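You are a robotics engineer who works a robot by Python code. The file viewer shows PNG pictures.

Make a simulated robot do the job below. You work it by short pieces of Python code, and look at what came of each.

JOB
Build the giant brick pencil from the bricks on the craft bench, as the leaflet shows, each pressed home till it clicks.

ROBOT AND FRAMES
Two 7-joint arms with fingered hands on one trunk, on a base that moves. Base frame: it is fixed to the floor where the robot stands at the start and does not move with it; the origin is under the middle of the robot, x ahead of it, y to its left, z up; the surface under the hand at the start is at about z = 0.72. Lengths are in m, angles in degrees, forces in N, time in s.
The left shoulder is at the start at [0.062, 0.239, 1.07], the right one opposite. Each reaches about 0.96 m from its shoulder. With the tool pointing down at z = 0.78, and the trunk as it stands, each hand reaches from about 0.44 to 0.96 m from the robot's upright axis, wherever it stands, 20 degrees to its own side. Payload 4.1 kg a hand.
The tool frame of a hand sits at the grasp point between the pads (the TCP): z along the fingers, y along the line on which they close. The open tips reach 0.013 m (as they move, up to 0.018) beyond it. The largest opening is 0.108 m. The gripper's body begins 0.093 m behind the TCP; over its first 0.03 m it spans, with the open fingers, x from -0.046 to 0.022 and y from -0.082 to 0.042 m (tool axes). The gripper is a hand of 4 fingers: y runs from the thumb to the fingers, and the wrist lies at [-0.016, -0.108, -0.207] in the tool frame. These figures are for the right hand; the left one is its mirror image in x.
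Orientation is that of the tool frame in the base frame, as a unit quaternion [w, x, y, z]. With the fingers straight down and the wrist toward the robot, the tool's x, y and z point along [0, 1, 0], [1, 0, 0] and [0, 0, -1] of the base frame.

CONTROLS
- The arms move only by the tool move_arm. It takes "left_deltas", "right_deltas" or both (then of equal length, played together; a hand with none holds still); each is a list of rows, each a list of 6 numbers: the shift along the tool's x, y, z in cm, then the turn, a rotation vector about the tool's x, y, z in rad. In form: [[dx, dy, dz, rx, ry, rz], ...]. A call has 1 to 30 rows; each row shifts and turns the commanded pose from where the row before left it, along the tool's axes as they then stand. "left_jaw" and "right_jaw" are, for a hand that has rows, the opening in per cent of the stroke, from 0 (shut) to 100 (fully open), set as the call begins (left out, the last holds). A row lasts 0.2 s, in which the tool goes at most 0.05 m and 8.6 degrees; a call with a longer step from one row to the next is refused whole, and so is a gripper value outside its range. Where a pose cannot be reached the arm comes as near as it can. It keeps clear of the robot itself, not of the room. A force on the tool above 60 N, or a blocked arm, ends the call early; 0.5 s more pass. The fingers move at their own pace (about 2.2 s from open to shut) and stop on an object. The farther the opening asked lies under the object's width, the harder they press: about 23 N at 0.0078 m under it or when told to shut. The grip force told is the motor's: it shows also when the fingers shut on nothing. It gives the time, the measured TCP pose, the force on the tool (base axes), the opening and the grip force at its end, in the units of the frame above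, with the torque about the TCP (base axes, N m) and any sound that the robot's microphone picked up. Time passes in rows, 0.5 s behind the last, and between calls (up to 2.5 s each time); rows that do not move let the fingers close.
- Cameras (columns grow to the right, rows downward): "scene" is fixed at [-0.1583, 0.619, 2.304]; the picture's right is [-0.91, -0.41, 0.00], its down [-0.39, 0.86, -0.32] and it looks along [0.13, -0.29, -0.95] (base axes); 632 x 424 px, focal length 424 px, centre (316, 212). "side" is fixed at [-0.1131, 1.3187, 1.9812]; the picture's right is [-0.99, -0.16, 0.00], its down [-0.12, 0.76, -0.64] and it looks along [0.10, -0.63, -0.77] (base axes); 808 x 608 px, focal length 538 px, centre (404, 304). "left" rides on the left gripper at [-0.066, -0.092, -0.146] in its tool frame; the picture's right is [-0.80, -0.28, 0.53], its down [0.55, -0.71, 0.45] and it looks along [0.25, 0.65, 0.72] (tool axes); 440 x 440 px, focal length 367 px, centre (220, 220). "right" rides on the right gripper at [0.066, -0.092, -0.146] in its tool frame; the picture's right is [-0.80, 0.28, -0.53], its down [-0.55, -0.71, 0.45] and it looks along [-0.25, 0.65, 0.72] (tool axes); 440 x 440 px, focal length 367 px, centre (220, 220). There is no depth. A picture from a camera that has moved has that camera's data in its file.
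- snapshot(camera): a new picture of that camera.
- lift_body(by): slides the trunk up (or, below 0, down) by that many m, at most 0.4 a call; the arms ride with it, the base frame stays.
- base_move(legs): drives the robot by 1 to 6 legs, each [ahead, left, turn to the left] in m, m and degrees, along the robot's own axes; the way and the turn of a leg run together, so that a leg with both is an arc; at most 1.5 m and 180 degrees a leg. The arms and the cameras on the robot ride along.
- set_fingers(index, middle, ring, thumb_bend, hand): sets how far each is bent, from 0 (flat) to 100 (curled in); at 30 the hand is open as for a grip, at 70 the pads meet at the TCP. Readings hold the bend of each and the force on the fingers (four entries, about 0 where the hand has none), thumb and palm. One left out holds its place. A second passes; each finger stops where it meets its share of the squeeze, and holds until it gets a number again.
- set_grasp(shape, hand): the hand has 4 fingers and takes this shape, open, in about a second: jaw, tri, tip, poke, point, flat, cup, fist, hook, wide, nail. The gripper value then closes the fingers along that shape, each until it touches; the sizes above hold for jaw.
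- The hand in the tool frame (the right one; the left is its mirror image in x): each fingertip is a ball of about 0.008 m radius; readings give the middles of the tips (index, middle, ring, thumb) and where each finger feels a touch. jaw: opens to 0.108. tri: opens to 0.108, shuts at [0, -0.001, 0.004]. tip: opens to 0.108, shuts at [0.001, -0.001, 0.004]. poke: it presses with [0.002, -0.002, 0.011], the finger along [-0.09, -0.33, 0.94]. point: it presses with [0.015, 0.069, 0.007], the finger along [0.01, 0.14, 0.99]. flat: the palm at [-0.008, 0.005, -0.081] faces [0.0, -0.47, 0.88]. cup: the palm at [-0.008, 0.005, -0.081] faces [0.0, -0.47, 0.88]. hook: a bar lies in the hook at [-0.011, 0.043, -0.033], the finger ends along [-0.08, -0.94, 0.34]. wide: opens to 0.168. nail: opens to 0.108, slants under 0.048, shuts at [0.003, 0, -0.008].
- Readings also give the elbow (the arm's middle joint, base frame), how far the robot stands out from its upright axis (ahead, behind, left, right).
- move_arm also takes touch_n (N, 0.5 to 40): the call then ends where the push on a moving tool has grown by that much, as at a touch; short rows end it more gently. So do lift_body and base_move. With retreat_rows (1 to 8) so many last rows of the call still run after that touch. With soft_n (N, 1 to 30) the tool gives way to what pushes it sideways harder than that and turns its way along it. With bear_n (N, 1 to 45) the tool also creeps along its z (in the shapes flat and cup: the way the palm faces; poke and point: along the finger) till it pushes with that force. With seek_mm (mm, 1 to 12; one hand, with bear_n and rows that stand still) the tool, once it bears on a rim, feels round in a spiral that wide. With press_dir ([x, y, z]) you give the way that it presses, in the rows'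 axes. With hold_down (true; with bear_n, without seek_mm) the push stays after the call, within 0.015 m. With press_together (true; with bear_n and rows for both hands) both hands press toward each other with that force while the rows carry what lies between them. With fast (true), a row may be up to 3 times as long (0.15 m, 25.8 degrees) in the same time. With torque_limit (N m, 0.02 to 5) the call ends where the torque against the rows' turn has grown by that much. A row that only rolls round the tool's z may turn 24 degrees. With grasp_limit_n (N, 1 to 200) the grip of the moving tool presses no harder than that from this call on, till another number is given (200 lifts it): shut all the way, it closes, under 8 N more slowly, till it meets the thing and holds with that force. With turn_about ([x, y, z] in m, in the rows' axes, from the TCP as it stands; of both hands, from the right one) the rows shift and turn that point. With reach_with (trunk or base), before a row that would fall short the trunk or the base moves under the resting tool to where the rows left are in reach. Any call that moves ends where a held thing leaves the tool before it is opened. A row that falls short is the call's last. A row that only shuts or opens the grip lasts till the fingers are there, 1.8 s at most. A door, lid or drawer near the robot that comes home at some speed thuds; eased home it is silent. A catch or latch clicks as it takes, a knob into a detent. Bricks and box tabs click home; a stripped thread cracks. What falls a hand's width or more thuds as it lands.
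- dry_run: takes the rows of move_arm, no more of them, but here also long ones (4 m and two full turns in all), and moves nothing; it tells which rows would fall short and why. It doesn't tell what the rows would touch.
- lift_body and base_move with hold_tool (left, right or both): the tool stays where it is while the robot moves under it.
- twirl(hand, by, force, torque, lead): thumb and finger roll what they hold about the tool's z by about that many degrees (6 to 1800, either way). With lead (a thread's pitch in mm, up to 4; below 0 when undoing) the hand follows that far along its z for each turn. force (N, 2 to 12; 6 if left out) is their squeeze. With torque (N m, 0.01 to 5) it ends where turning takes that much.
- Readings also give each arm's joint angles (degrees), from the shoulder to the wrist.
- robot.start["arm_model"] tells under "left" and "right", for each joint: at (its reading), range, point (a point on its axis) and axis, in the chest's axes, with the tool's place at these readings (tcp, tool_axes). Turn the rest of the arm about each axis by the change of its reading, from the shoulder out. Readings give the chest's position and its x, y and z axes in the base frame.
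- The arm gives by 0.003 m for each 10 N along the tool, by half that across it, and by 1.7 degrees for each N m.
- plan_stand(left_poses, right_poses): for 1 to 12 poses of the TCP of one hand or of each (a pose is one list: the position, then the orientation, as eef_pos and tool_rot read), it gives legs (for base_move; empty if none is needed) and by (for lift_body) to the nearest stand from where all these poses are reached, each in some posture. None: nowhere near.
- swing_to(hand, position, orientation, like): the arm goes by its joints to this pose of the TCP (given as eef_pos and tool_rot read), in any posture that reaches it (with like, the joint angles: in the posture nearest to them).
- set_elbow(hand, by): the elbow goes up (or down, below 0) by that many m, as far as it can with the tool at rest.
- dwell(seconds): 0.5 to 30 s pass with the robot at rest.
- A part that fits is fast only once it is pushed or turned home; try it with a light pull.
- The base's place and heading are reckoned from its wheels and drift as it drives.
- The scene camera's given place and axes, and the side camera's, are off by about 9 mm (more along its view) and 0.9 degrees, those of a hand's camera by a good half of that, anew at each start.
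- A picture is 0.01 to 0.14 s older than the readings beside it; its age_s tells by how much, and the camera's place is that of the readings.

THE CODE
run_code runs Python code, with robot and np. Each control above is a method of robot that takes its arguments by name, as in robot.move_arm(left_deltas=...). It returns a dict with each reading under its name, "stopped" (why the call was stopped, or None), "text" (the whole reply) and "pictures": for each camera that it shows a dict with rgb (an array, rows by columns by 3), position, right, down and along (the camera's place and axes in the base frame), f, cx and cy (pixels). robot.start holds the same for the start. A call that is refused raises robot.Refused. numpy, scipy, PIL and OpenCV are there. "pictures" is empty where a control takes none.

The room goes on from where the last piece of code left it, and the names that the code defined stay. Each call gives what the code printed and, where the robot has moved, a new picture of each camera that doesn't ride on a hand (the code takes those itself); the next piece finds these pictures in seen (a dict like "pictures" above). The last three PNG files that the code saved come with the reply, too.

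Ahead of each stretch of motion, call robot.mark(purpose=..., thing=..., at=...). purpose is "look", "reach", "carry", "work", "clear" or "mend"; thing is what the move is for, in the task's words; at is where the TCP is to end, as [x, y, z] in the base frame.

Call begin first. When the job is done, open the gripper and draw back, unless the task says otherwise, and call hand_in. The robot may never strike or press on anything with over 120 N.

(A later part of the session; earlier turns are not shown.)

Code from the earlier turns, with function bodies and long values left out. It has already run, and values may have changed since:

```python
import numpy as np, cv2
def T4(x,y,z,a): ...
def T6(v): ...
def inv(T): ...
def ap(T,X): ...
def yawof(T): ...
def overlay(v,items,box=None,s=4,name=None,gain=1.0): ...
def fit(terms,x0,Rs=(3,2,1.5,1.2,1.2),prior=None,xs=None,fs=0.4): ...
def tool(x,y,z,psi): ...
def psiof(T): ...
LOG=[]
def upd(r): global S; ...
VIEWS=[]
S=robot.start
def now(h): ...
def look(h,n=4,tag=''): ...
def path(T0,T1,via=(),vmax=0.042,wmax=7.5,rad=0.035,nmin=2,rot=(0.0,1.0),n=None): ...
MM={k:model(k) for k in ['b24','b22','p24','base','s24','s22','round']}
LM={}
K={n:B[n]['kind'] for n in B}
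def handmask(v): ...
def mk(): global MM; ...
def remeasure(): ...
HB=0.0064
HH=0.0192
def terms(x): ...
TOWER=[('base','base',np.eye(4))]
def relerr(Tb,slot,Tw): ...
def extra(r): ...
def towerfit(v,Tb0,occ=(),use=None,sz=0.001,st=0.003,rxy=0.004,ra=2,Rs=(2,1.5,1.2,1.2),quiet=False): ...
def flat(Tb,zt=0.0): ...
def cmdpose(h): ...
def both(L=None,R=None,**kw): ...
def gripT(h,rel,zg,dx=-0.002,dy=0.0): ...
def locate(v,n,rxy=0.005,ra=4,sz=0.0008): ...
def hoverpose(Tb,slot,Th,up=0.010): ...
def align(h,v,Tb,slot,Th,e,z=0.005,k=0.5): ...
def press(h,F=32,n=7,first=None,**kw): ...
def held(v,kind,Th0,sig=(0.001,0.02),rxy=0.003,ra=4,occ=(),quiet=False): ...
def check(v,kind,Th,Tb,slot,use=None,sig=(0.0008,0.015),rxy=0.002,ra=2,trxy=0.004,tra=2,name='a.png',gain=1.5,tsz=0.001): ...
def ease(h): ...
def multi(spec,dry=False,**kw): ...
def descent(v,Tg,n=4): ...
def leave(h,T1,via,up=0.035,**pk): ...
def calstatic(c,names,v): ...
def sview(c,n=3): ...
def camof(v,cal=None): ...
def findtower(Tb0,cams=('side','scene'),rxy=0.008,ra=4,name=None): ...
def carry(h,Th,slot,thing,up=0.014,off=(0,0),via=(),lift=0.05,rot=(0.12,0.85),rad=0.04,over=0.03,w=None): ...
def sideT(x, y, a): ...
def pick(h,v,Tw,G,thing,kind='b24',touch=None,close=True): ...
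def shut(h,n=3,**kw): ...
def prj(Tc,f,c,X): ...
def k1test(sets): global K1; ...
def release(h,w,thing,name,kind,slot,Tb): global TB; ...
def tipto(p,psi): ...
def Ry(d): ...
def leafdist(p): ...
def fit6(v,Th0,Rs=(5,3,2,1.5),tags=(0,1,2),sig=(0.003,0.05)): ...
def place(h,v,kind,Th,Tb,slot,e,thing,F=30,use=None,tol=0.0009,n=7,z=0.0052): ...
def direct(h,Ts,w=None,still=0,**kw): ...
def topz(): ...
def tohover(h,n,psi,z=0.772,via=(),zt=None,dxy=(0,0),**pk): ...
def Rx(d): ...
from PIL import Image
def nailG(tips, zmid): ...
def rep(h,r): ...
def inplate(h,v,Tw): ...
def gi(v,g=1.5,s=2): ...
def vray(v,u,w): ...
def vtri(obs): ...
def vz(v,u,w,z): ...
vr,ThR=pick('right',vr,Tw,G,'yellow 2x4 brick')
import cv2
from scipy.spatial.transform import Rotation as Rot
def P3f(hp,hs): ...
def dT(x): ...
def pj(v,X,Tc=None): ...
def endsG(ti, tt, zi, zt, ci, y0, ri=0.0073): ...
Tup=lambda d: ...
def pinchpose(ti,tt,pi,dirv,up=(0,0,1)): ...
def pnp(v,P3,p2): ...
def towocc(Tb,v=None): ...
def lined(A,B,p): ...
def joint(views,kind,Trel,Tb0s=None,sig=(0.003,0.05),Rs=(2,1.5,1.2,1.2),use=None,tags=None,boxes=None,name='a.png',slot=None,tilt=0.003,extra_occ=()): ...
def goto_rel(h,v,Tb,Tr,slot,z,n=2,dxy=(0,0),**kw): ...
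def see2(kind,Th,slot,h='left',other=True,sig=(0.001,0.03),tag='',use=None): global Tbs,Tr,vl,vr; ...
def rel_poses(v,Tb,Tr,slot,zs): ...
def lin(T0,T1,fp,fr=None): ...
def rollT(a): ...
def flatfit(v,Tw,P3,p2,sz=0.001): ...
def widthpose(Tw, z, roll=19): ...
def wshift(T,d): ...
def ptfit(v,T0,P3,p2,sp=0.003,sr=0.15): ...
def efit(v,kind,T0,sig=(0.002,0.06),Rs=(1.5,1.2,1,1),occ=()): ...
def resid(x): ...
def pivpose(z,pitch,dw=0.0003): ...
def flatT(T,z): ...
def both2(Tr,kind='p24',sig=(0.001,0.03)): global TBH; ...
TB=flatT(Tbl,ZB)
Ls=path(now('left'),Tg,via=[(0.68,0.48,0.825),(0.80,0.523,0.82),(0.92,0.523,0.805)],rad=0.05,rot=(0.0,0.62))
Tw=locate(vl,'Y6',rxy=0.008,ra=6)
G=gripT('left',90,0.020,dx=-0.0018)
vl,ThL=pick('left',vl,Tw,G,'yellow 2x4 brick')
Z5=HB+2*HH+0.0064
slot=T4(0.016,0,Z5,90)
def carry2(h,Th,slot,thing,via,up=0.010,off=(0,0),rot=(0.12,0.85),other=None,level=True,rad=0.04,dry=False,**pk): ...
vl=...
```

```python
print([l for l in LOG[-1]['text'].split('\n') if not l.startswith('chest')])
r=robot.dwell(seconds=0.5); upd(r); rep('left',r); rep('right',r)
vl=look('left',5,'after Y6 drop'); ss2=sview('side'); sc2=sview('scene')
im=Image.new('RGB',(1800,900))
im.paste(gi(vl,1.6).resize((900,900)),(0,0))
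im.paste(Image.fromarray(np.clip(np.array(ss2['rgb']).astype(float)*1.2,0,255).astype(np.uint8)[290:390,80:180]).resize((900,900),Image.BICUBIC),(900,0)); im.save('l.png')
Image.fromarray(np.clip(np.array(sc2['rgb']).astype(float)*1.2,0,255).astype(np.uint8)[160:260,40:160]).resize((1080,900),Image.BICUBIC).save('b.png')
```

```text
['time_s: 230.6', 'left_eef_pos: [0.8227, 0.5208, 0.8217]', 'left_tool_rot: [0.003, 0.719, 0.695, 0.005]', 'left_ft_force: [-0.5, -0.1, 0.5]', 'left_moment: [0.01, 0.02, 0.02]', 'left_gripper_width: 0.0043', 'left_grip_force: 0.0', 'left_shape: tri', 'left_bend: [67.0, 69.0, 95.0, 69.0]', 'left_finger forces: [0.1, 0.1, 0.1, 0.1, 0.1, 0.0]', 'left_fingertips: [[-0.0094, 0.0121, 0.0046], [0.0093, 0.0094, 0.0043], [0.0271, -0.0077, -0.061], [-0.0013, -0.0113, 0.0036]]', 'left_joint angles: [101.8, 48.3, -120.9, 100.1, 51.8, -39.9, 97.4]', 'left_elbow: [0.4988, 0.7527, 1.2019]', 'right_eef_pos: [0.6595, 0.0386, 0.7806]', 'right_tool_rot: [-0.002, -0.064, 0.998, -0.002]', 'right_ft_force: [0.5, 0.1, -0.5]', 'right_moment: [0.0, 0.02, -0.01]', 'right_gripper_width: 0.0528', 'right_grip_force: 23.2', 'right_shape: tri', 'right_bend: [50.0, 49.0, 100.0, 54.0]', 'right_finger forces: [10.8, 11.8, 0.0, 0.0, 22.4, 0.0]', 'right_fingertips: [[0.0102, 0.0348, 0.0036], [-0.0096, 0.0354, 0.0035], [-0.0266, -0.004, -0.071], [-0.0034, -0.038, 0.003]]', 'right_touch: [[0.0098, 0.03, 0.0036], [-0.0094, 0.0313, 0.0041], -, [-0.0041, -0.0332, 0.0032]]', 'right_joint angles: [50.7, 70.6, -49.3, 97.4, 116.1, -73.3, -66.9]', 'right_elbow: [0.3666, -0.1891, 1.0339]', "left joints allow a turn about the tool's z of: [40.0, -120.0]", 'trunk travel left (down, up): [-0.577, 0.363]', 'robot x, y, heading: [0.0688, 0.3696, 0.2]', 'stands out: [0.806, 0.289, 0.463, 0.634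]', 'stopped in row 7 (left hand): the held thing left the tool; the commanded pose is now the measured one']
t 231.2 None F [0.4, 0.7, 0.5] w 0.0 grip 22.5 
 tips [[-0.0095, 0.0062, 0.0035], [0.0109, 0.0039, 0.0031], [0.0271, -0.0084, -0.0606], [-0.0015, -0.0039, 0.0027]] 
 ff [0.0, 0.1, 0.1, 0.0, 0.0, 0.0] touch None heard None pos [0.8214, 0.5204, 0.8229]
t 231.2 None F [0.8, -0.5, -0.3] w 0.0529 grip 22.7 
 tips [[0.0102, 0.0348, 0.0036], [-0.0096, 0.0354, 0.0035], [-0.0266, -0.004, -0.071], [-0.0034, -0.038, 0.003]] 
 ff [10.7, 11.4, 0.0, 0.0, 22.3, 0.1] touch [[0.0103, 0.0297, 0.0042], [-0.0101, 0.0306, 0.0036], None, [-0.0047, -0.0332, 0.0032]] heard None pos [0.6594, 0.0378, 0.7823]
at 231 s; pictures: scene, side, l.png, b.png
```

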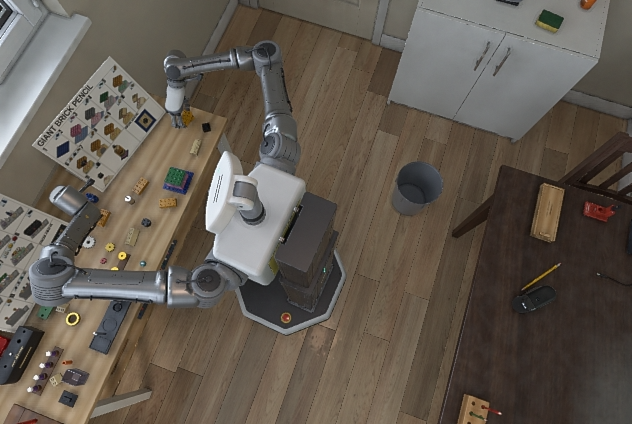

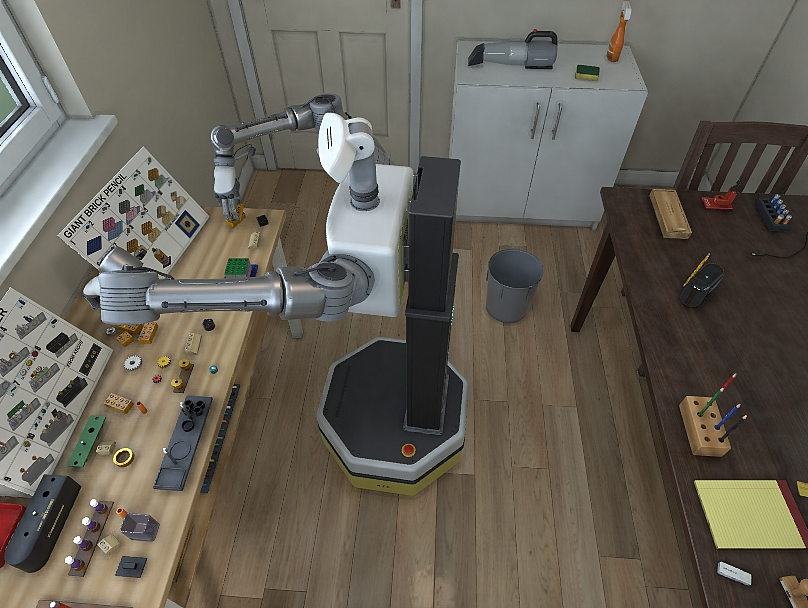

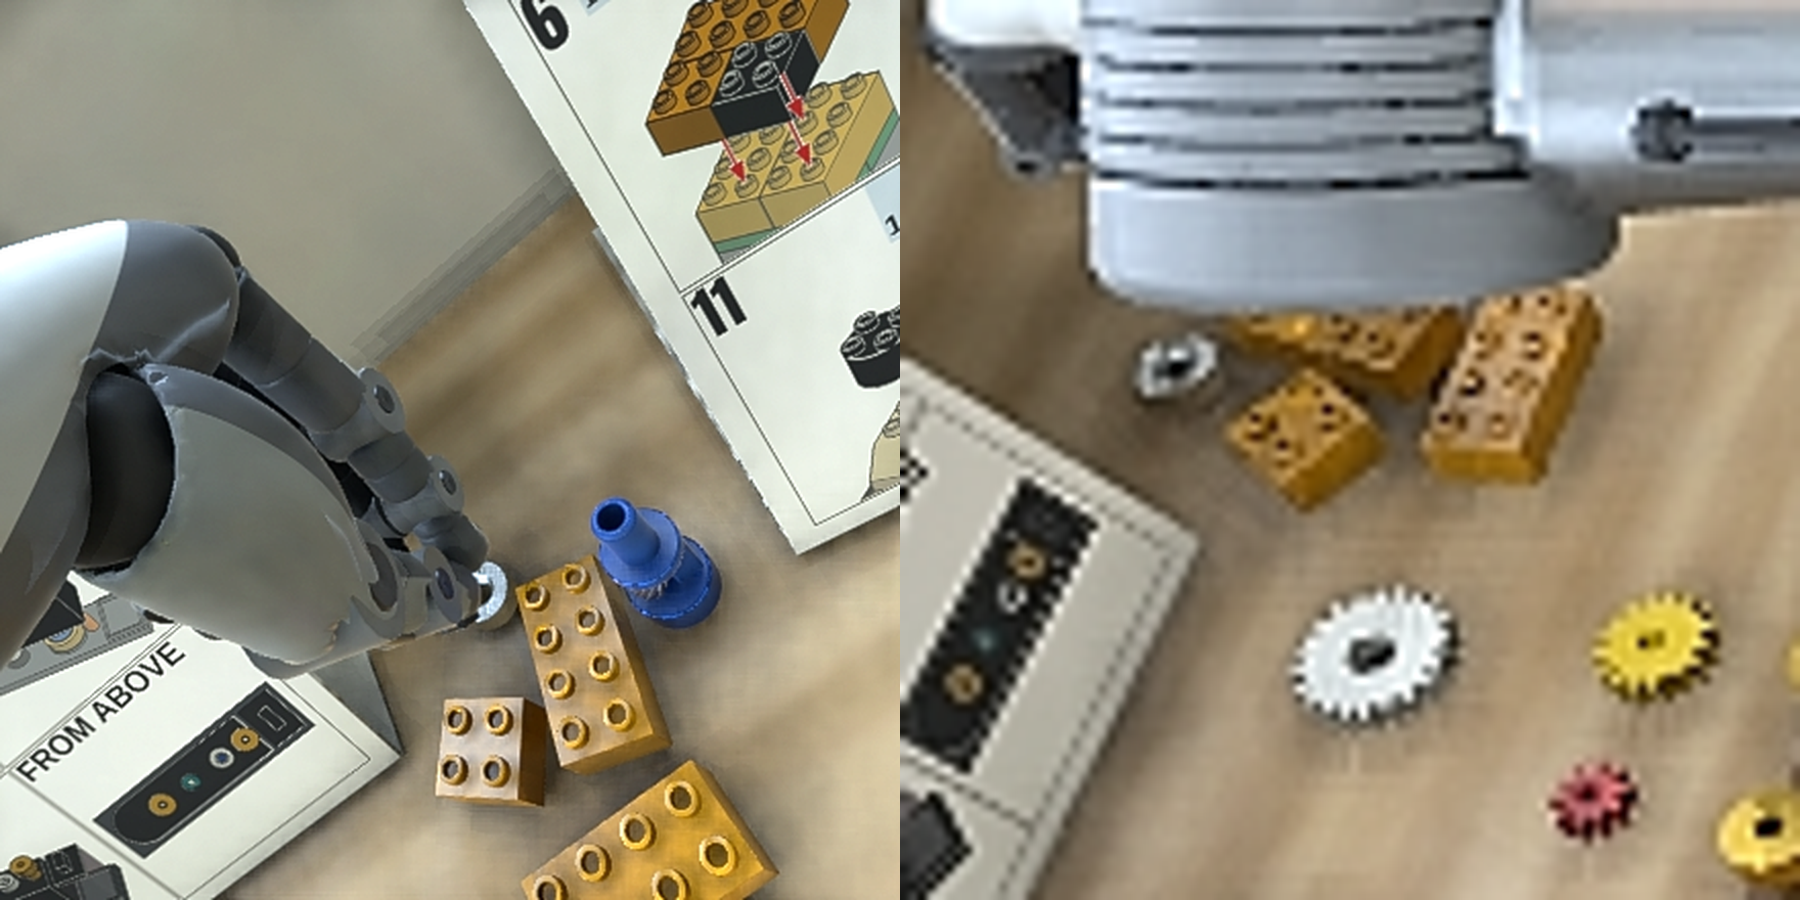

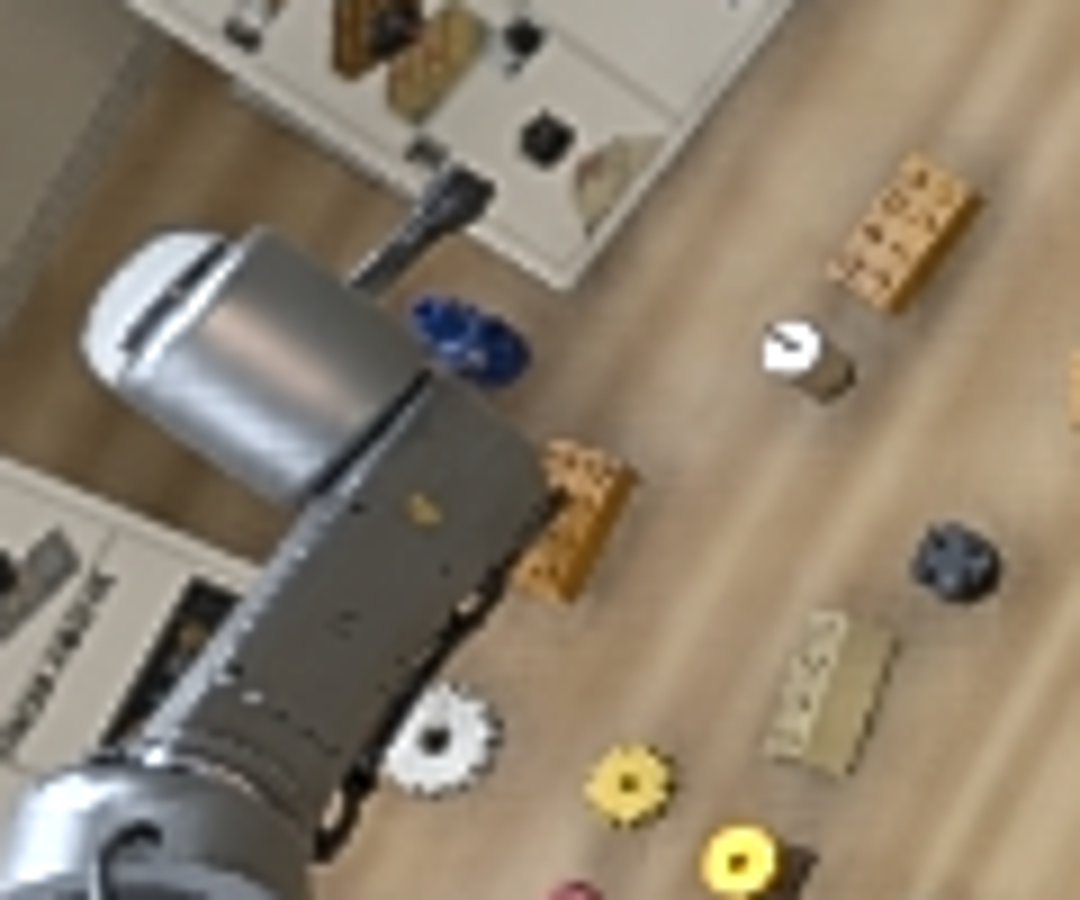

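```python
for q in LOG:
    t=q['time_s']
    if 36<t<60 or 86<t<101 or 226<t<231:
        for h in ('left','right'):
            if max(q.get(h+'_finger forces',[0]))>1 or (q['stopped'] and h in q['stopped']):
                print(t,h,q[h+'_eef_pos'],'w',q[h+'_gripper_width'],'ff',q[h+'_finger forces'],'touch',q.get(h+'_touch'),'q',[round(a) for a in q[h+'_joint angles']],q['stopped'],q.get('heard'))
LM['Y6b']=np.array([0.822,0.515,0,5.0]); K['Y6b']='b24'
c=vz(vl,578/900*440,655/900*440,0.7425); a=vz(vl,555/900*440,587/900*440,0.7425); b=vz(vl,596/900*440,722/900*440,0.7425)
LM['Y6b']=np.array([c[0],c[1],0,np.degrees(np.arctan2(a[1]-b[1],a[0]-b[0]))]); print(LM['Y6b'])
W6=locate(vl,'Y6b',rxy=0.004,ra=4); W22=locate(vl,'Y22',rxy=0.008,ra=8); W5=locate(vl,'Y5',rxy=0.008,ra=8)
overlay(vl,[(camof(vl),W6,MM['b24']),(camof(vl),W22,MM['b22']),(camof(vl),W5,MM['b24'])],box=(190,230,400,440),s=5,name='a.png',gain=1.5)
print('blue base',vz(vl,677/900*440,585/900*440,0.725),'top',vz(vl,613/900*440,517/900*440,0.784),'nut',vz(vl,483/900*440,590/900*440,0.727),'leaf corners',vz(vl,798/900*440,553/900*440,0.727),vz(vl,400/900*440,755/900*440,0.727))
```

```text
40.8 left [0.6914, 0.5361, 0.7389] w 0.0555 ff [10.9, 10.8, 0.0, 0.1, 21.7, 0.0] touch [[-0.0083, 0.03, 0.0038], [0.0094, 0.0313, 0.0037], None, [0.0044, -0.0327, 0.0034]] q [40, 48, -40, 110, 70, -66, -8] None None
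44.1 left [0.5804, 0.2539, 0.7674] w 0.0546 ff [12.0, 12.3, 0.0, 0.1, 23.9, 0.1] touch [[-0.0099, 0.0315, 0.0039], [0.009, 0.0307, 0.0039], None, [0.0041, -0.0328, 0.0021]] q [69, 14, -81, 115, 34, -109, 113] None None
45.6 left [0.5699, 0.2772, 0.7526] w 0.0542 ff [11.3, 11.2, 0.1, 0.1, 22.6, 0.0] touch [[-0.0098, 0.0306, 0.0044], [0.009, 0.0311, 0.0032], None, [0.0039, -0.0336, 0.0024]] q [76, 19, -89, 120, 38, -103, 123] None None
46.3 left [0.5717, 0.2737, 0.7497] w 0.0542 ff [11.3, 11.3, 0.0, 0.0, 22.4, 0.0] touch [[-0.0089, 0.031, 0.0041], [0.0093, 0.0314, 0.0043], None, [0.0038, -0.0332, 0.0035]] q [75, 18, -89, 119, 38, -103, 122] None None
48.2 left [0.5713, 0.2712, 0.7427] w 0.055 ff [12.2, 13.1, 0.0, 0.0, 27.5, 0.1] touch [[-0.0091, 0.0314, 0.0044], [0.0103, 0.0299, 0.0029], None, [0.0028, -0.0331, 0.0043]] q [74, 18, -90, 118, 37, -102, 122] None click
48.9 left [0.5709, 0.2724, 0.7447] w 0.0536 ff [11.8, 12.6, 0.1, 0.0, 23.3, 0.0] touch [[-0.009, 0.031, 0.0042], [0.009, 0.0304, 0.0033], None, [0.0037, -0.0329, 0.0031]] q [74, 18, -90, 119, 37, -103, 122] None None
55.1 right [0.7396, 0.0256, 0.7379] w 0.0554 ff [11.8, 10.8, 0.1, 0.1, 22.6, 0.0] touch [[0.0103, 0.033, 0.0035], [-0.0101, 0.0323, 0.005], None, [-0.0034, -0.0317, 0.0035]] q [49, 54, -36, 75, 103, -85, -71] None None
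57.2 left [0.6121, 0.79, 0.7705] w 0.0758 ff [0.0, 0.0, 0.1, 0.1, 0.0, 0.0] touch None q [66, 91, -83, 107, 128, -43, -58] stopped in row 9 (right hand): the held thing left the tool; the commanded pose is now the measured one thud
57.2 right [0.6247, 0.177, 0.7986] w 0.017 ff [0.0, 0.0, 0.0, 0.0, 0.0, 0.0] touch None q [44, 58, -36, 115, 98, -76, -38] stopped in row 9 (right hand): the held thing left the tool; the commanded pose is now the measured one thud
87.1 right [0.733, 0.1364, 0.7394] w 0.0577 ff [4.1, 6.1, 0.0, 0.0, 9.9, 0.1] touch [[0.0083, 0.0302, 0.0041], [-0.0091, 0.0301, 0.004], None, [-0.0039, -0.0327, 0.0026]] q [33, 64, -51, 115, 57, -28, -50] stopped in row 3 (right hand): the force on the tool changed by as much as was asked; the commanded pose now lies on the row's line, as far along as the tool got None
94.3 right [0.7387, 0.1337, 0.7347] w 0.0539 ff [11.3, 11.4, 0.0, 0.1, 22.7, 0.0] touch [[0.009, 0.0305, 0.004], [-0.0082, 0.0318, 0.0039], None, [-0.0045, -0.0317, 0.0032]] q [58, 54, -56, 84, 109, -68, -61] None None
96.4 right [0.589, 0.2842, 0.7705] w 0.0533 ff [11.3, 11.1, 0.0, 0.0, 22.4, 0.0] touch [[0.0091, 0.0314, 0.0037], [-0.0092, 0.0309, 0.0041], None, [-0.0039, -0.0322, 0.0026]] q [58, 56, -62, 122, 91, -57, -25] None None
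97.3 right [0.5837, 0.2807, 0.7659] w 0.0531 ff [11.8, 11.1, 0.0, 0.0, 22.7, 0.0] touch [[0.0093, 0.031, 0.0033], [-0.0094, 0.0309, 0.0043], None, [-0.0041, -0.0323, 0.003]] q [58, 56, -63, 122, 91, -57, -25] None None
98.0 right [0.583, 0.283, 0.7655] w 0.0531 ff [11.5, 10.9, 0.0, 0.1, 22.4, 0.0] touch [[0.0101, 0.0302, 0.0038], [-0.0093, 0.0313, 0.0043], None, [-0.0032, -0.0326, 0.0031]] q [58, 56, -63, 122, 92, -57, -26] None None
99.9 right [0.5839, 0.2844, 0.7579] w 0.0545 ff [11.5, 13.1, 0.0, 0.0, 25.0, 0.0] touch [[0.0089, 0.0307, 0.0034], [-0.0092, 0.0302, 0.0032], None, [-0.0034, -0.0338, 0.0021]] q [57, 55, -63, 121, 91, -57, -27] None click
100.6 right [0.5818, 0.2829, 0.7593] w 0.0542 ff [11.1, 11.7, 0.0, 0.0, 22.5, 0.0] touch [[0.0087, 0.0311, 0.0039], [-0.0089, 0.0314, 0.0034], None, [-0.0042, -0.0329, 0.0028]] q [57, 56, -63, 122, 91, -57, -26] None None
226.9 right [0.6593, 0.0379, 0.7829] w 0.0528 ff [10.9, 11.6, 0.1, 0.0, 22.7, 0.0] touch [[0.0094, 0.0304, 0.0038], [-0.01, 0.0305, 0.004], None, [-0.0035, -0.033, 0.0032]] q [51, 71, -49, 98, 116, -73, -67] None None
228.8 left [0.9431, 0.5185, 0.7367] w 0.0243 ff [11.4, 11.1, 0.1, 0.1, 22.7, 0.1] touch [[-0.0101, 0.0147, 0.0041], [0.0091, 0.0143, 0.0048], None, [0.0009, -0.0167, 0.0032]] q [91, 28, -122, 59, 78, -28, 70] None None
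228.8 right [0.6593, 0.038, 0.7829] w 0.0528 ff [10.8, 11.8, 0.1, 0.1, 22.6, 0.0] touch [[0.0104, 0.0303, 0.0041], [-0.0095, 0.0307, 0.0035], None, [-0.0036, -0.0332, 0.0036]] q [51, 71, -49, 98, 116, -73, -67] None None
230.6 left [0.8227, 0.5208, 0.8217] w 0.0043 ff [0.1, 0.1, 0.1, 0.1, 0.1, 0.0] touch None q [102, 48, -121, 100, 52, -40, 97] stopped in row 7 (left hand): the held thing left the tool; the commanded pose is now the measured one None
230.6 right [0.6595, 0.0386, 0.7806] w 0.0528 ff [10.8, 11.8, 0.0, 0.0, 22.4, 0.0] touch [[0.0098, 0.03, 0.0036], [-0.0094, 0.0313, 0.0041], None, [-0.0041, -0.0332, 0.0032]] q [51, 71, -49, 97, 116, -73, -67] stopped in row 7 (left hand): the held thing left the tool; the commanded pose is now the measured one None
[ 0.82134541  0.5174634   0.         -9.2085299 ]
held: in tool mm [-3.9900e+00  9.0000e-02  1.0502e+02] | world [0.8237 0.5185 0.7193] yaw -9.59 tilt [-0.01  0.02] 330 0.253 0.88
held: in tool mm [ 40.92 -10.62 105.31] | world [0.8145 0.5637 0.719 ] yaw -28.23 tilt [-0. -0.] 184 0.245 0.92
held: in tool mm [  7.53 -64.69 103.7 ] | world [0.7593 0.5322 0.7196] yaw 95.75 tilt [-0.    0.01] 199 0.253 0.8
blue base [0.8320301  0.47966019 0.725     ] top [0.83161365 0.47947652 0.784     ] nut [0.87235679 0.54455241 0.727     ] leaf corners [0.81860228 0.44196051 0.727     ] [0.8322756  0.60052656 0.727     ]
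at 231 s; pictures: a.png
```

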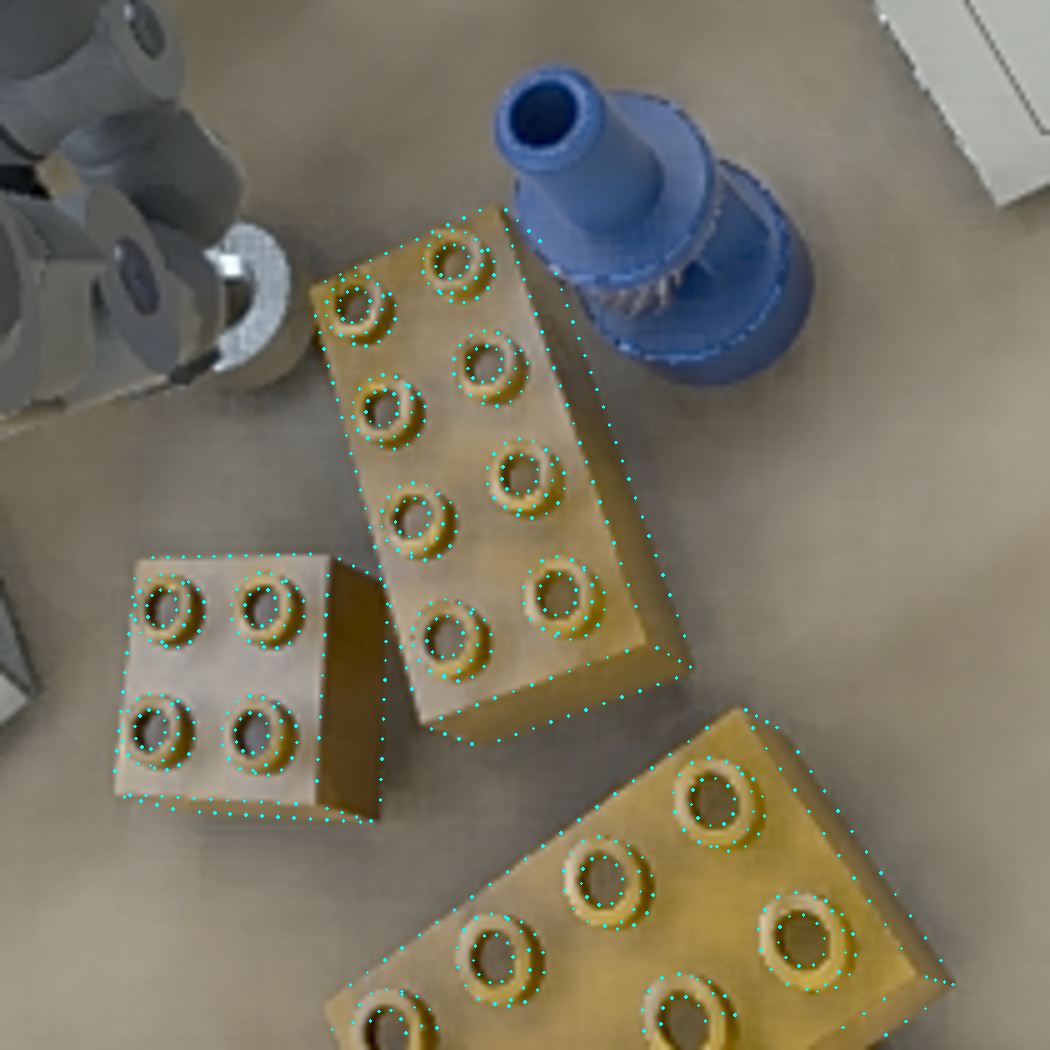

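```python
LM['Y6b']=np.array([W6[0,3],W6[1,3],0,yawof(W6)]); LM['Y5']=np.array([W5[0,3],W5[1,3],0,yawof(W5)]); LM['Y22']=np.array([W22[0,3],W22[1,3],0,yawof(W22)])
slot=T4(-0.016,0,Z5,90)
Lh=path(now('left'),tool(W5[0,3],W5[1,3],0.772,yawof(W5)-180),via=[(0.775,0.529,0.822),(0.76,0.532,0.808)],rad=0.02,rot=(0.0,0.82),n=14)
print([np.round(T[:3,3],3).tolist()+[round(psiof(T))] for T in Lh])
vr=look('right',4); ThR=held(vr,'b24',ThR)
vr=carry2('right',ThR,slot,'yellow 2x4 brick',via=[(0.625,0.13,0.80)],other={'left':(Lh,0.076)},vmax=0.03)
ThR,Tb,e=check(vr,'b24',ThR,TB,slot)
```

```text
[[0.822, 0.522, 0.824, -2], [0.82, 0.523, 0.824, -4], [0.814, 0.523, 0.824, -10], [0.807, 0.524, 0.824, -17], [0.8, 0.525, 0.823, -24], [0.793, 0.526, 0.823, -31], [0.786, 0.527, 0.822, -38], [0.779, 0.528, 0.821, -45], [0.773, 0.53, 0.819, -52], [0.767, 0.531, 0.815, -59], [0.763, 0.531, 0.809, -65], [0.761, 0.532, 0.802, -72], [0.76, 0.532, 0.795, -79], [0.76, 0.532, 0.786, -84], [0.759, 0.532, 0.772, -84]]
held: in tool mm [-1.4  -3.04 19.58] | world [0.6624 0.0361 0.763 ] yaw 99.53 tilt [-1.86  1.31] 249 0.305 0.85
[[0.661, 0.039, 0.783, 97], [0.657, 0.048, 0.784, 97], [0.649, 0.07, 0.789, 97], [0.638, 0.096, 0.793, 97], [0.628, 0.122, 0.798, 97], [0.617, 0.147, 0.802, 97], [0.606, 0.173, 0.805, 97], [0.594, 0.199, 0.808, 97], [0.583, 0.224, 0.811, 97], [0.571, 0.25, 0.814, 96], [0.562, 0.271, 0.81, 96], [0.561, 0.274, 0.801, 96]]
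right rows 14 t 235.2 pos [0.5586 0.2741 0.8005] err mm [-2.1  0.3 -0.5] psi 96.68 tilt [-1.82  1.13] F [-0.3, 0.2, -0.6] w 0.0529 q [ 56.  59. -57. 128.  94. -59. -23.]
left rows 14 t 235.2 pos [0.7594 0.5327 0.773 ] err mm [0.1 0.4 1. ] psi -84.24 tilt [ 0.02 -0.25] F [-0.3, 0.5, -0.6] w 0.0762 q [ 100.   46. -139.   77.   13.   39.   70.]
stop None heard None
ff [10.8, 11.5, 0.0, 0.1, 22.3, 0.1]
held: in tool mm [-1.03 -2.93 19.91] | world [0.5593 0.2717 0.7805] yaw 98.98 tilt [1.19 0.17] 257 0.312 0.87
tower top [0.5766 0.2732 0.7714] dz mm 0.09 yaw 8.7 tilt [0.15 0.25] 506 0.357 0.78
brick vs its place: mm [1.02 1.38 9.08] deg [ 1.02 -0.24  0.28]
at 235 s; pictures: scene, side, a.png
```

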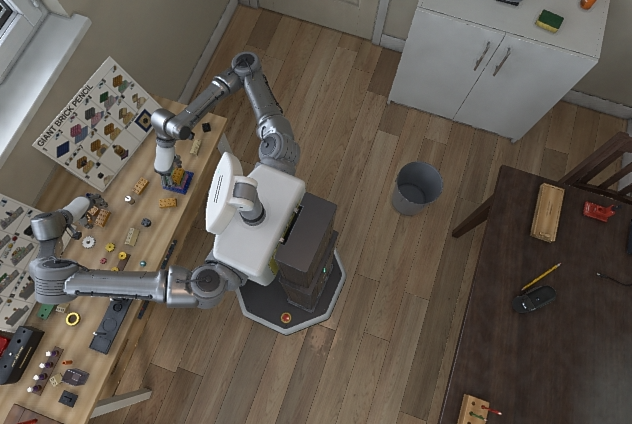

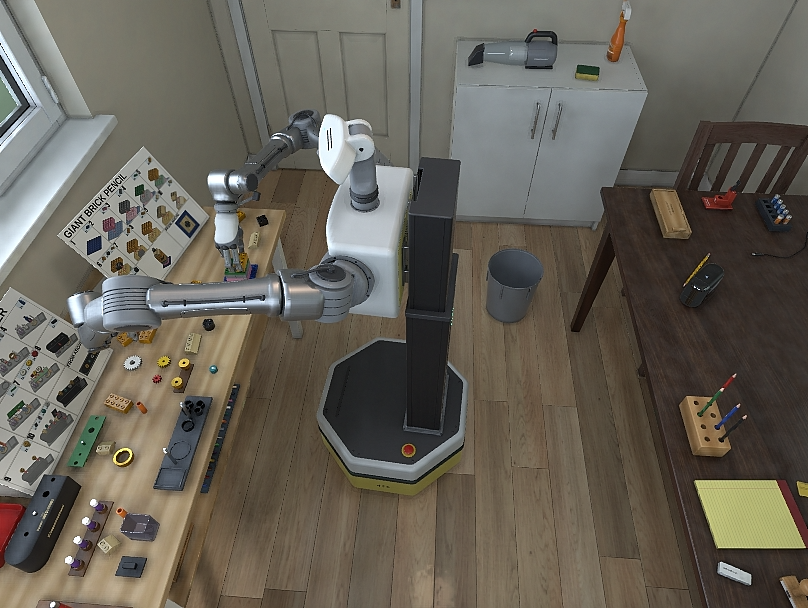

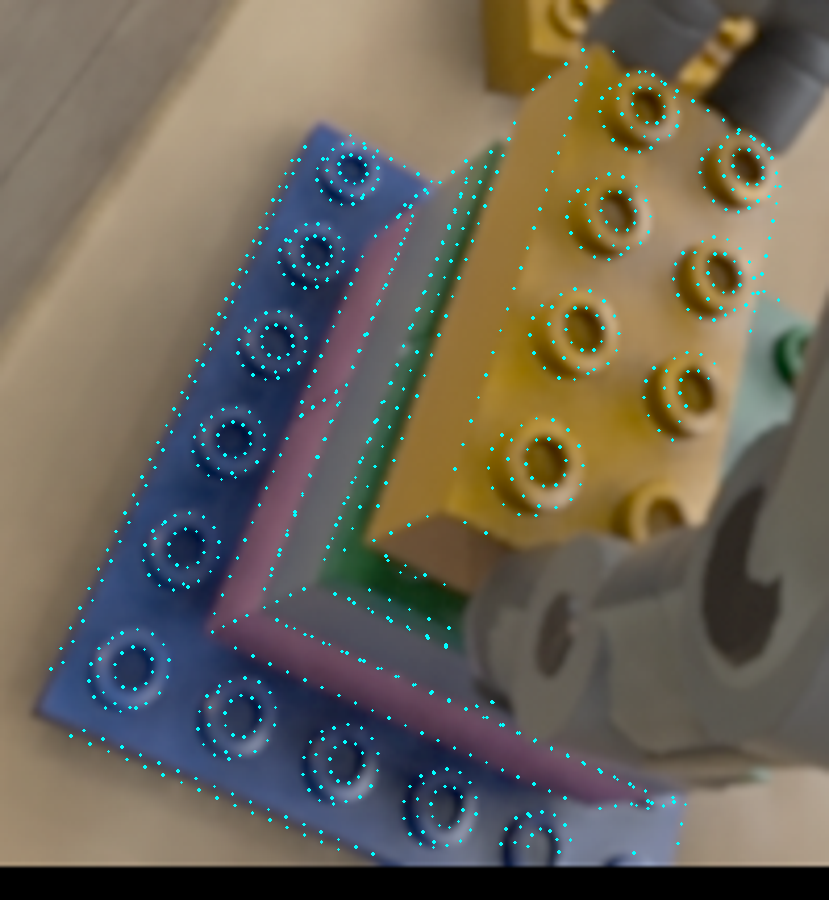

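```python
rv_=[v for v in VIEWS if v['hand']=='right']
k0=[i for i,v in enumerate(rv_) if v['tag']=='grip'][-1]
sel=[rv_[k0],rv_[k0+1],rv_[k0+3],rv_[k0+8],rv_[-2],rv_[-1]]
im=Image.new('RGB',(1800,1500)); Th_=None
for k,v in enumerate(sel):
    im.paste(Image.fromarray(np.clip(np.array(v['rgb']).astype(float)*1.3,0,255).astype(np.uint8)[230:380,160:280]).resize((600,750),Image.BICUBIC),(600*(k%3),750*(k//3)))
    Th_=held(v,'b24',Th_ if Th_ is not None else gripT('right',0,0.017,dx=-0.0018),sig=(0.003,0.04)); print(v['id'],v['tag'])
im.save('a.png')
```

```text
held: in tool mm [-2.19 -0.81 17.11] | world [0.6736 0.2483 0.7187] yaw 100.96 tilt [-1.44 -0.8 ] 252 0.24 0.91
77 grip
held: in tool mm [-2.39 -0.67 17.34] | world [0.6629 0.0383 0.7668] yaw 99.18 tilt [-1.71 -0.88] 247 0.247 0.87
80 fallen greenB
held: in tool mm [-2.29 -0.77 17.48] | world [0.6629 0.0382 0.7667] yaw 99.17 tilt [-0.82 -0.64] 242 0.25 0.85
89 fallen 3
held: in tool mm [-2.27 -0.73 17.49] | world [0.662  0.038  0.7663] yaw 99.25 tilt [-0.69 -0.62] 240 0.246 0.87
102 
held: in tool mm [-2.03 -1.61 21.47] | world [0.6629 0.0376 0.7611] yaw 99.91 tilt [-1.17  0.48] 253 0.272 0.84
134 
held: in tool mm [-1.1  -2.57 20.45] | world [0.5594 0.272  0.78  ] yaw 99.05 tilt [1.72 0.01] 257 0.313 0.89
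135 hover place yellow 2x4 brick
at 235 s; pictures: a.png
```

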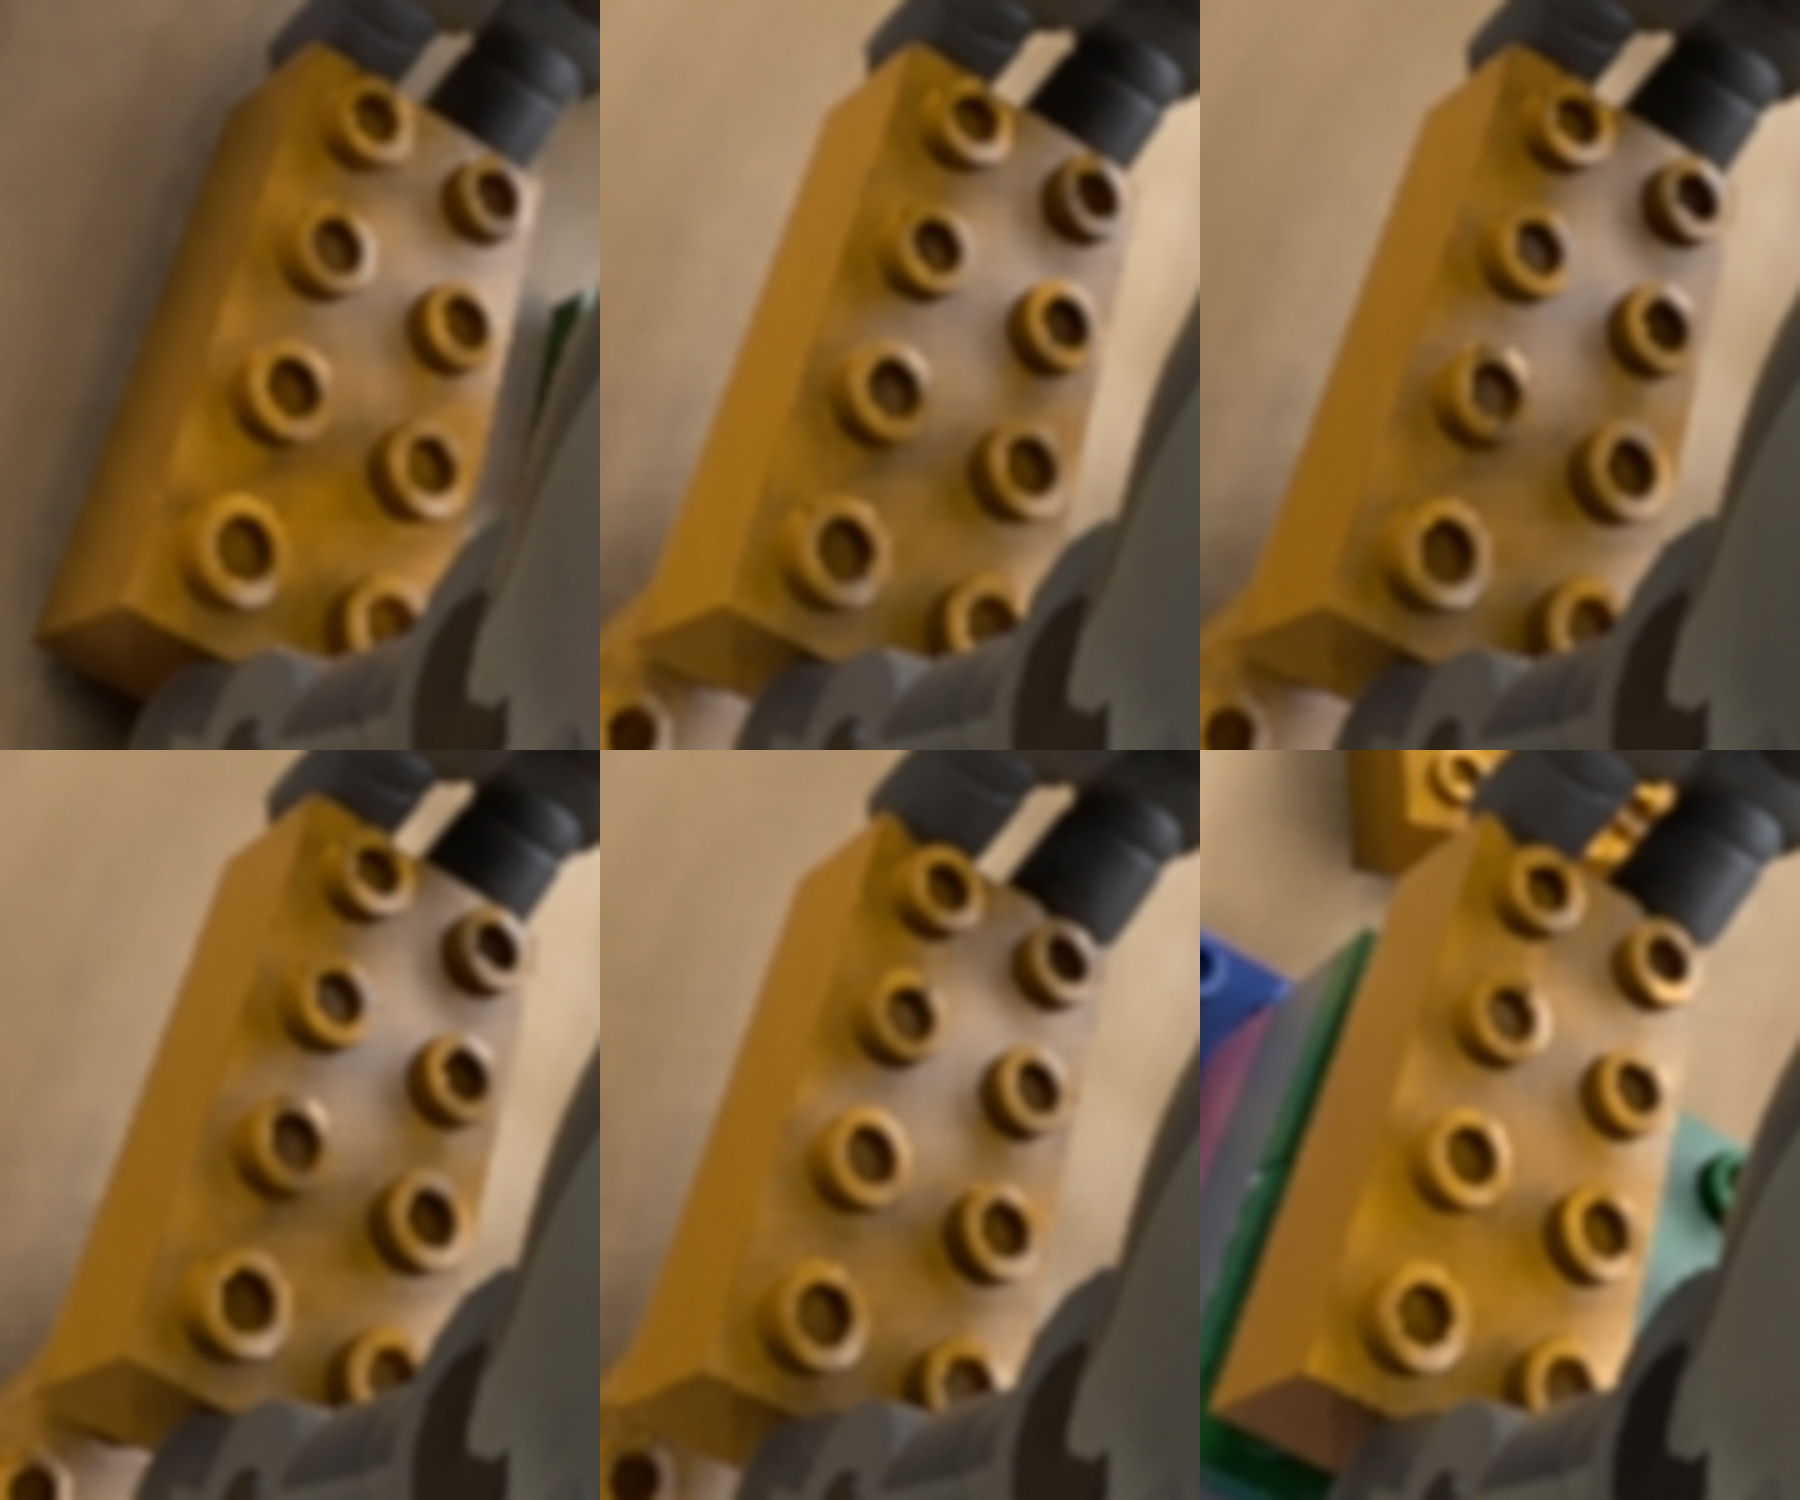

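```python
Th_=gripT('right',0,0.017,dx=-0.0018)
ref=np.array(rv_[k0+1]['rgb']).astype(np.float32).mean(2)[250:360,185:265]
for v in rv_[k0+1:]:
    g=np.array(v['rgb']).astype(np.float32).mean(2)[250:360,185:265]
    (dx,dy),_=cv2.phaseCorrelate(ref,g,cv2.createHanningWindow(ref.shape[::-1],cv2.CV_32F))
    print(v['id'],v['tag'],round(dx,2),round(dy,2))
print([(v['id'],v['tag']) for v in VIEWS[-12:]])
```

```text
80 fallen greenB -0.0 0.0
86 after squirt 0.25 0.21
89 fallen 3 0.2 0.26
94 hover greenB from right 0.26 0.25
96  0.25 0.24
98  0.29 0.24
100  0.2 0.21
102  0.21 0.32
110  0.4 0.42
112  0.39 0.49
114  0.33 0.47
116  0.37 0.43
118  0.22 0.43
120  0.19 0.43
122  0.2 0.37
124  0.25 0.34
126  -5.22 2.7
128  -5.27 2.66
134  -4.96 3.16
135 hover place yellow 2x4 brick -4.91 3.33
[(124, ''), (125, ''), (126, ''), (127, ''), (128, ''), (129, 'after green'), (130, 'hover Y6'), (131, 'grip'), (132, 'hover place yellow 2x4 brick'), (133, 'after Y6 drop'), (134, ''), (135, 'hover place yellow 2x4 brick')]
at 235 s; pictures: none, as the robot has not moved
```

```python
def touchmid(h,n=4):
    ys=[]
    for q in LOG[-n:]:
        t=q.get(h+'_touch')
        if t and t[0] is not None and t[3] is not None:
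            f=[p[1] for p in t[:2] if p is not None]; ys.append((np.mean(f)+t[3][1])/2)
    return float(np.mean(ys)) if ys else None
def jfit(h,v,kind,Th,slot,Tb0=None,ymid=None,sig=(0.0015,0.03),Rs=(1.5,1.2,1,1),use=None,name='a.png',show=True,others=(),yoff=0.0):
    """held brick + tower in one picture (others: list of (view,Tb0)); returns Th,Tb,Tr"""
    m=MM[kind]; its=[t for t in TOWER if use is None or t[0] in use]
    if Tb0 is None: Tb0=towerfit(v,TB,[(m,v['tl']@Th)],rxy=0.004,quiet=True)[0]
    views=[v]+[o[0] for o in others]; T0s=[Tb0]+[o[1] for o in others]; Tcs=[camof(q) for q in views]
    piv=T4(0,0,float(slot[2,3]),0)
    tb=lambda x,k: T0s[k]@piv@T6(x[6+6*k:12+6*k])@inv(piv)
    def terms(x):
        out=[]; Tr=inv(tb(x,0))@v['tl']@Th@T6(x[:6])
        for k,q in enumerate(views):
            Tb=tb(x,k); Tp=Tb@Tr
            out.append((q,Tcs[k],Tp,m,[(MM[t[1]],Tb@t[2]) for t in TOWER],None))
            for t in its: out.append((q,Tcs[k],Tb@t[2],MM[t[1]],[(MM[p[1]],Tb@p[2]) for p in TOWER if p is not t]+[(m,Tp)],None))
        return out
    w=np.r_[[1/sig[0]]*3,[1/sig[1]]*3,np.tile([1/0.003,1/0.003,1/0.002,1/0.003,1/0.003,1/0.02],len(views))]
    def prior(x):
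        r=x*w
        if ymid is not None: r=np.r_[r,(ap(Th@T6(x[:6]),np.array([[0,0,min(m['h'],0.0192)*0.6]]))[0,1]-ymid-yoff)/0.00012]
        return r
    x,info=fit(terms,np.zeros(6+6*len(views)),Rs=Rs,prior=prior,xs=np.tile([0.001]*3+[0.01]*3,1+len(views)))
    Th2=Th@T6(x[:6]); Tb=tb(x,0); Tr=inv(Tb)@v['tl']@Th2
    D=Tr@inv(slot); dpos=Tr[:3,3]-slot[:3,3]
    print('in tool',np.round(Th2[:3,3]*1000,1),'| tower',np.round(Tb[:3,3],4),round(yawof(Tb),2),'| du,dw,dz',np.round(dpos*1000,2),'deg',np.round(np.degrees(Rot.from_matrix(D[:3,:3]).as_rotvec()),2),info['n'],info['med'],info['inl'])
    if show:
        Tp=Tb@Tr; c=pj(v,Tp[None,:3,3])[0]; d=np.linalg.norm(Tp[:3,3]-Tcs[0][:3,3]); hw=int(v['f']*0.052/d)
        items=[(Tcs[0],Tp,m,[(MM[t[1]],Tb@t[2]) for t in TOWER])]+[(Tcs[0],Tb@t[2],MM[t[1]],[(MM[p[1]],Tb@p[2]) for p in TOWER if p is not t]+[(m,Tp)]) for t in its]
        overlay(v,items,box=(int(c[0]-hw),int(c[1]-hw),int(c[0]+hw),int(c[1]+hw)),s=5,name=name,gain=1.5)
    return Th2,Tb,Tr
Th134=held(rv_[-2],'b24',gripT('right',0,0.0214,dx=-0.002,dy=-0.0014),sig=(0.001,0.03),rxy=0.0005,ra=1)
ym=touchmid('right',6); print(ym)
ThR,Tb,Tr=jfit('right',vr,'b24',Th134,slot,ymid=ym)
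_=jfit('right',vr,'b24',Th134,slot,ymid=None,show=False)
```

```text
held: in tool mm [-2.09 -1.42 21.72] | world [0.6629 0.0378 0.7609] yaw 99.98 tilt [-1.01  0.36] 256 0.272 0.84
-0.0013166666666666672
in tool [-1.7 -1.4 21.8] | tower [0.5768 0.2732 0.7197] 8.61 | du,dw,dz [-0.97  2.44  7.7 ] deg [1.46 1.55 0.79] 780 0.28 0.84
in tool [-1.4 -2.  21.1] | tower [0.5768 0.2732 0.7197] 8.61 | du,dw,dz [-1.32  1.78  8.43] deg [0.98 1.56 0.62] 791 0.289 0.84
at 235 s; pictures: a.png
```

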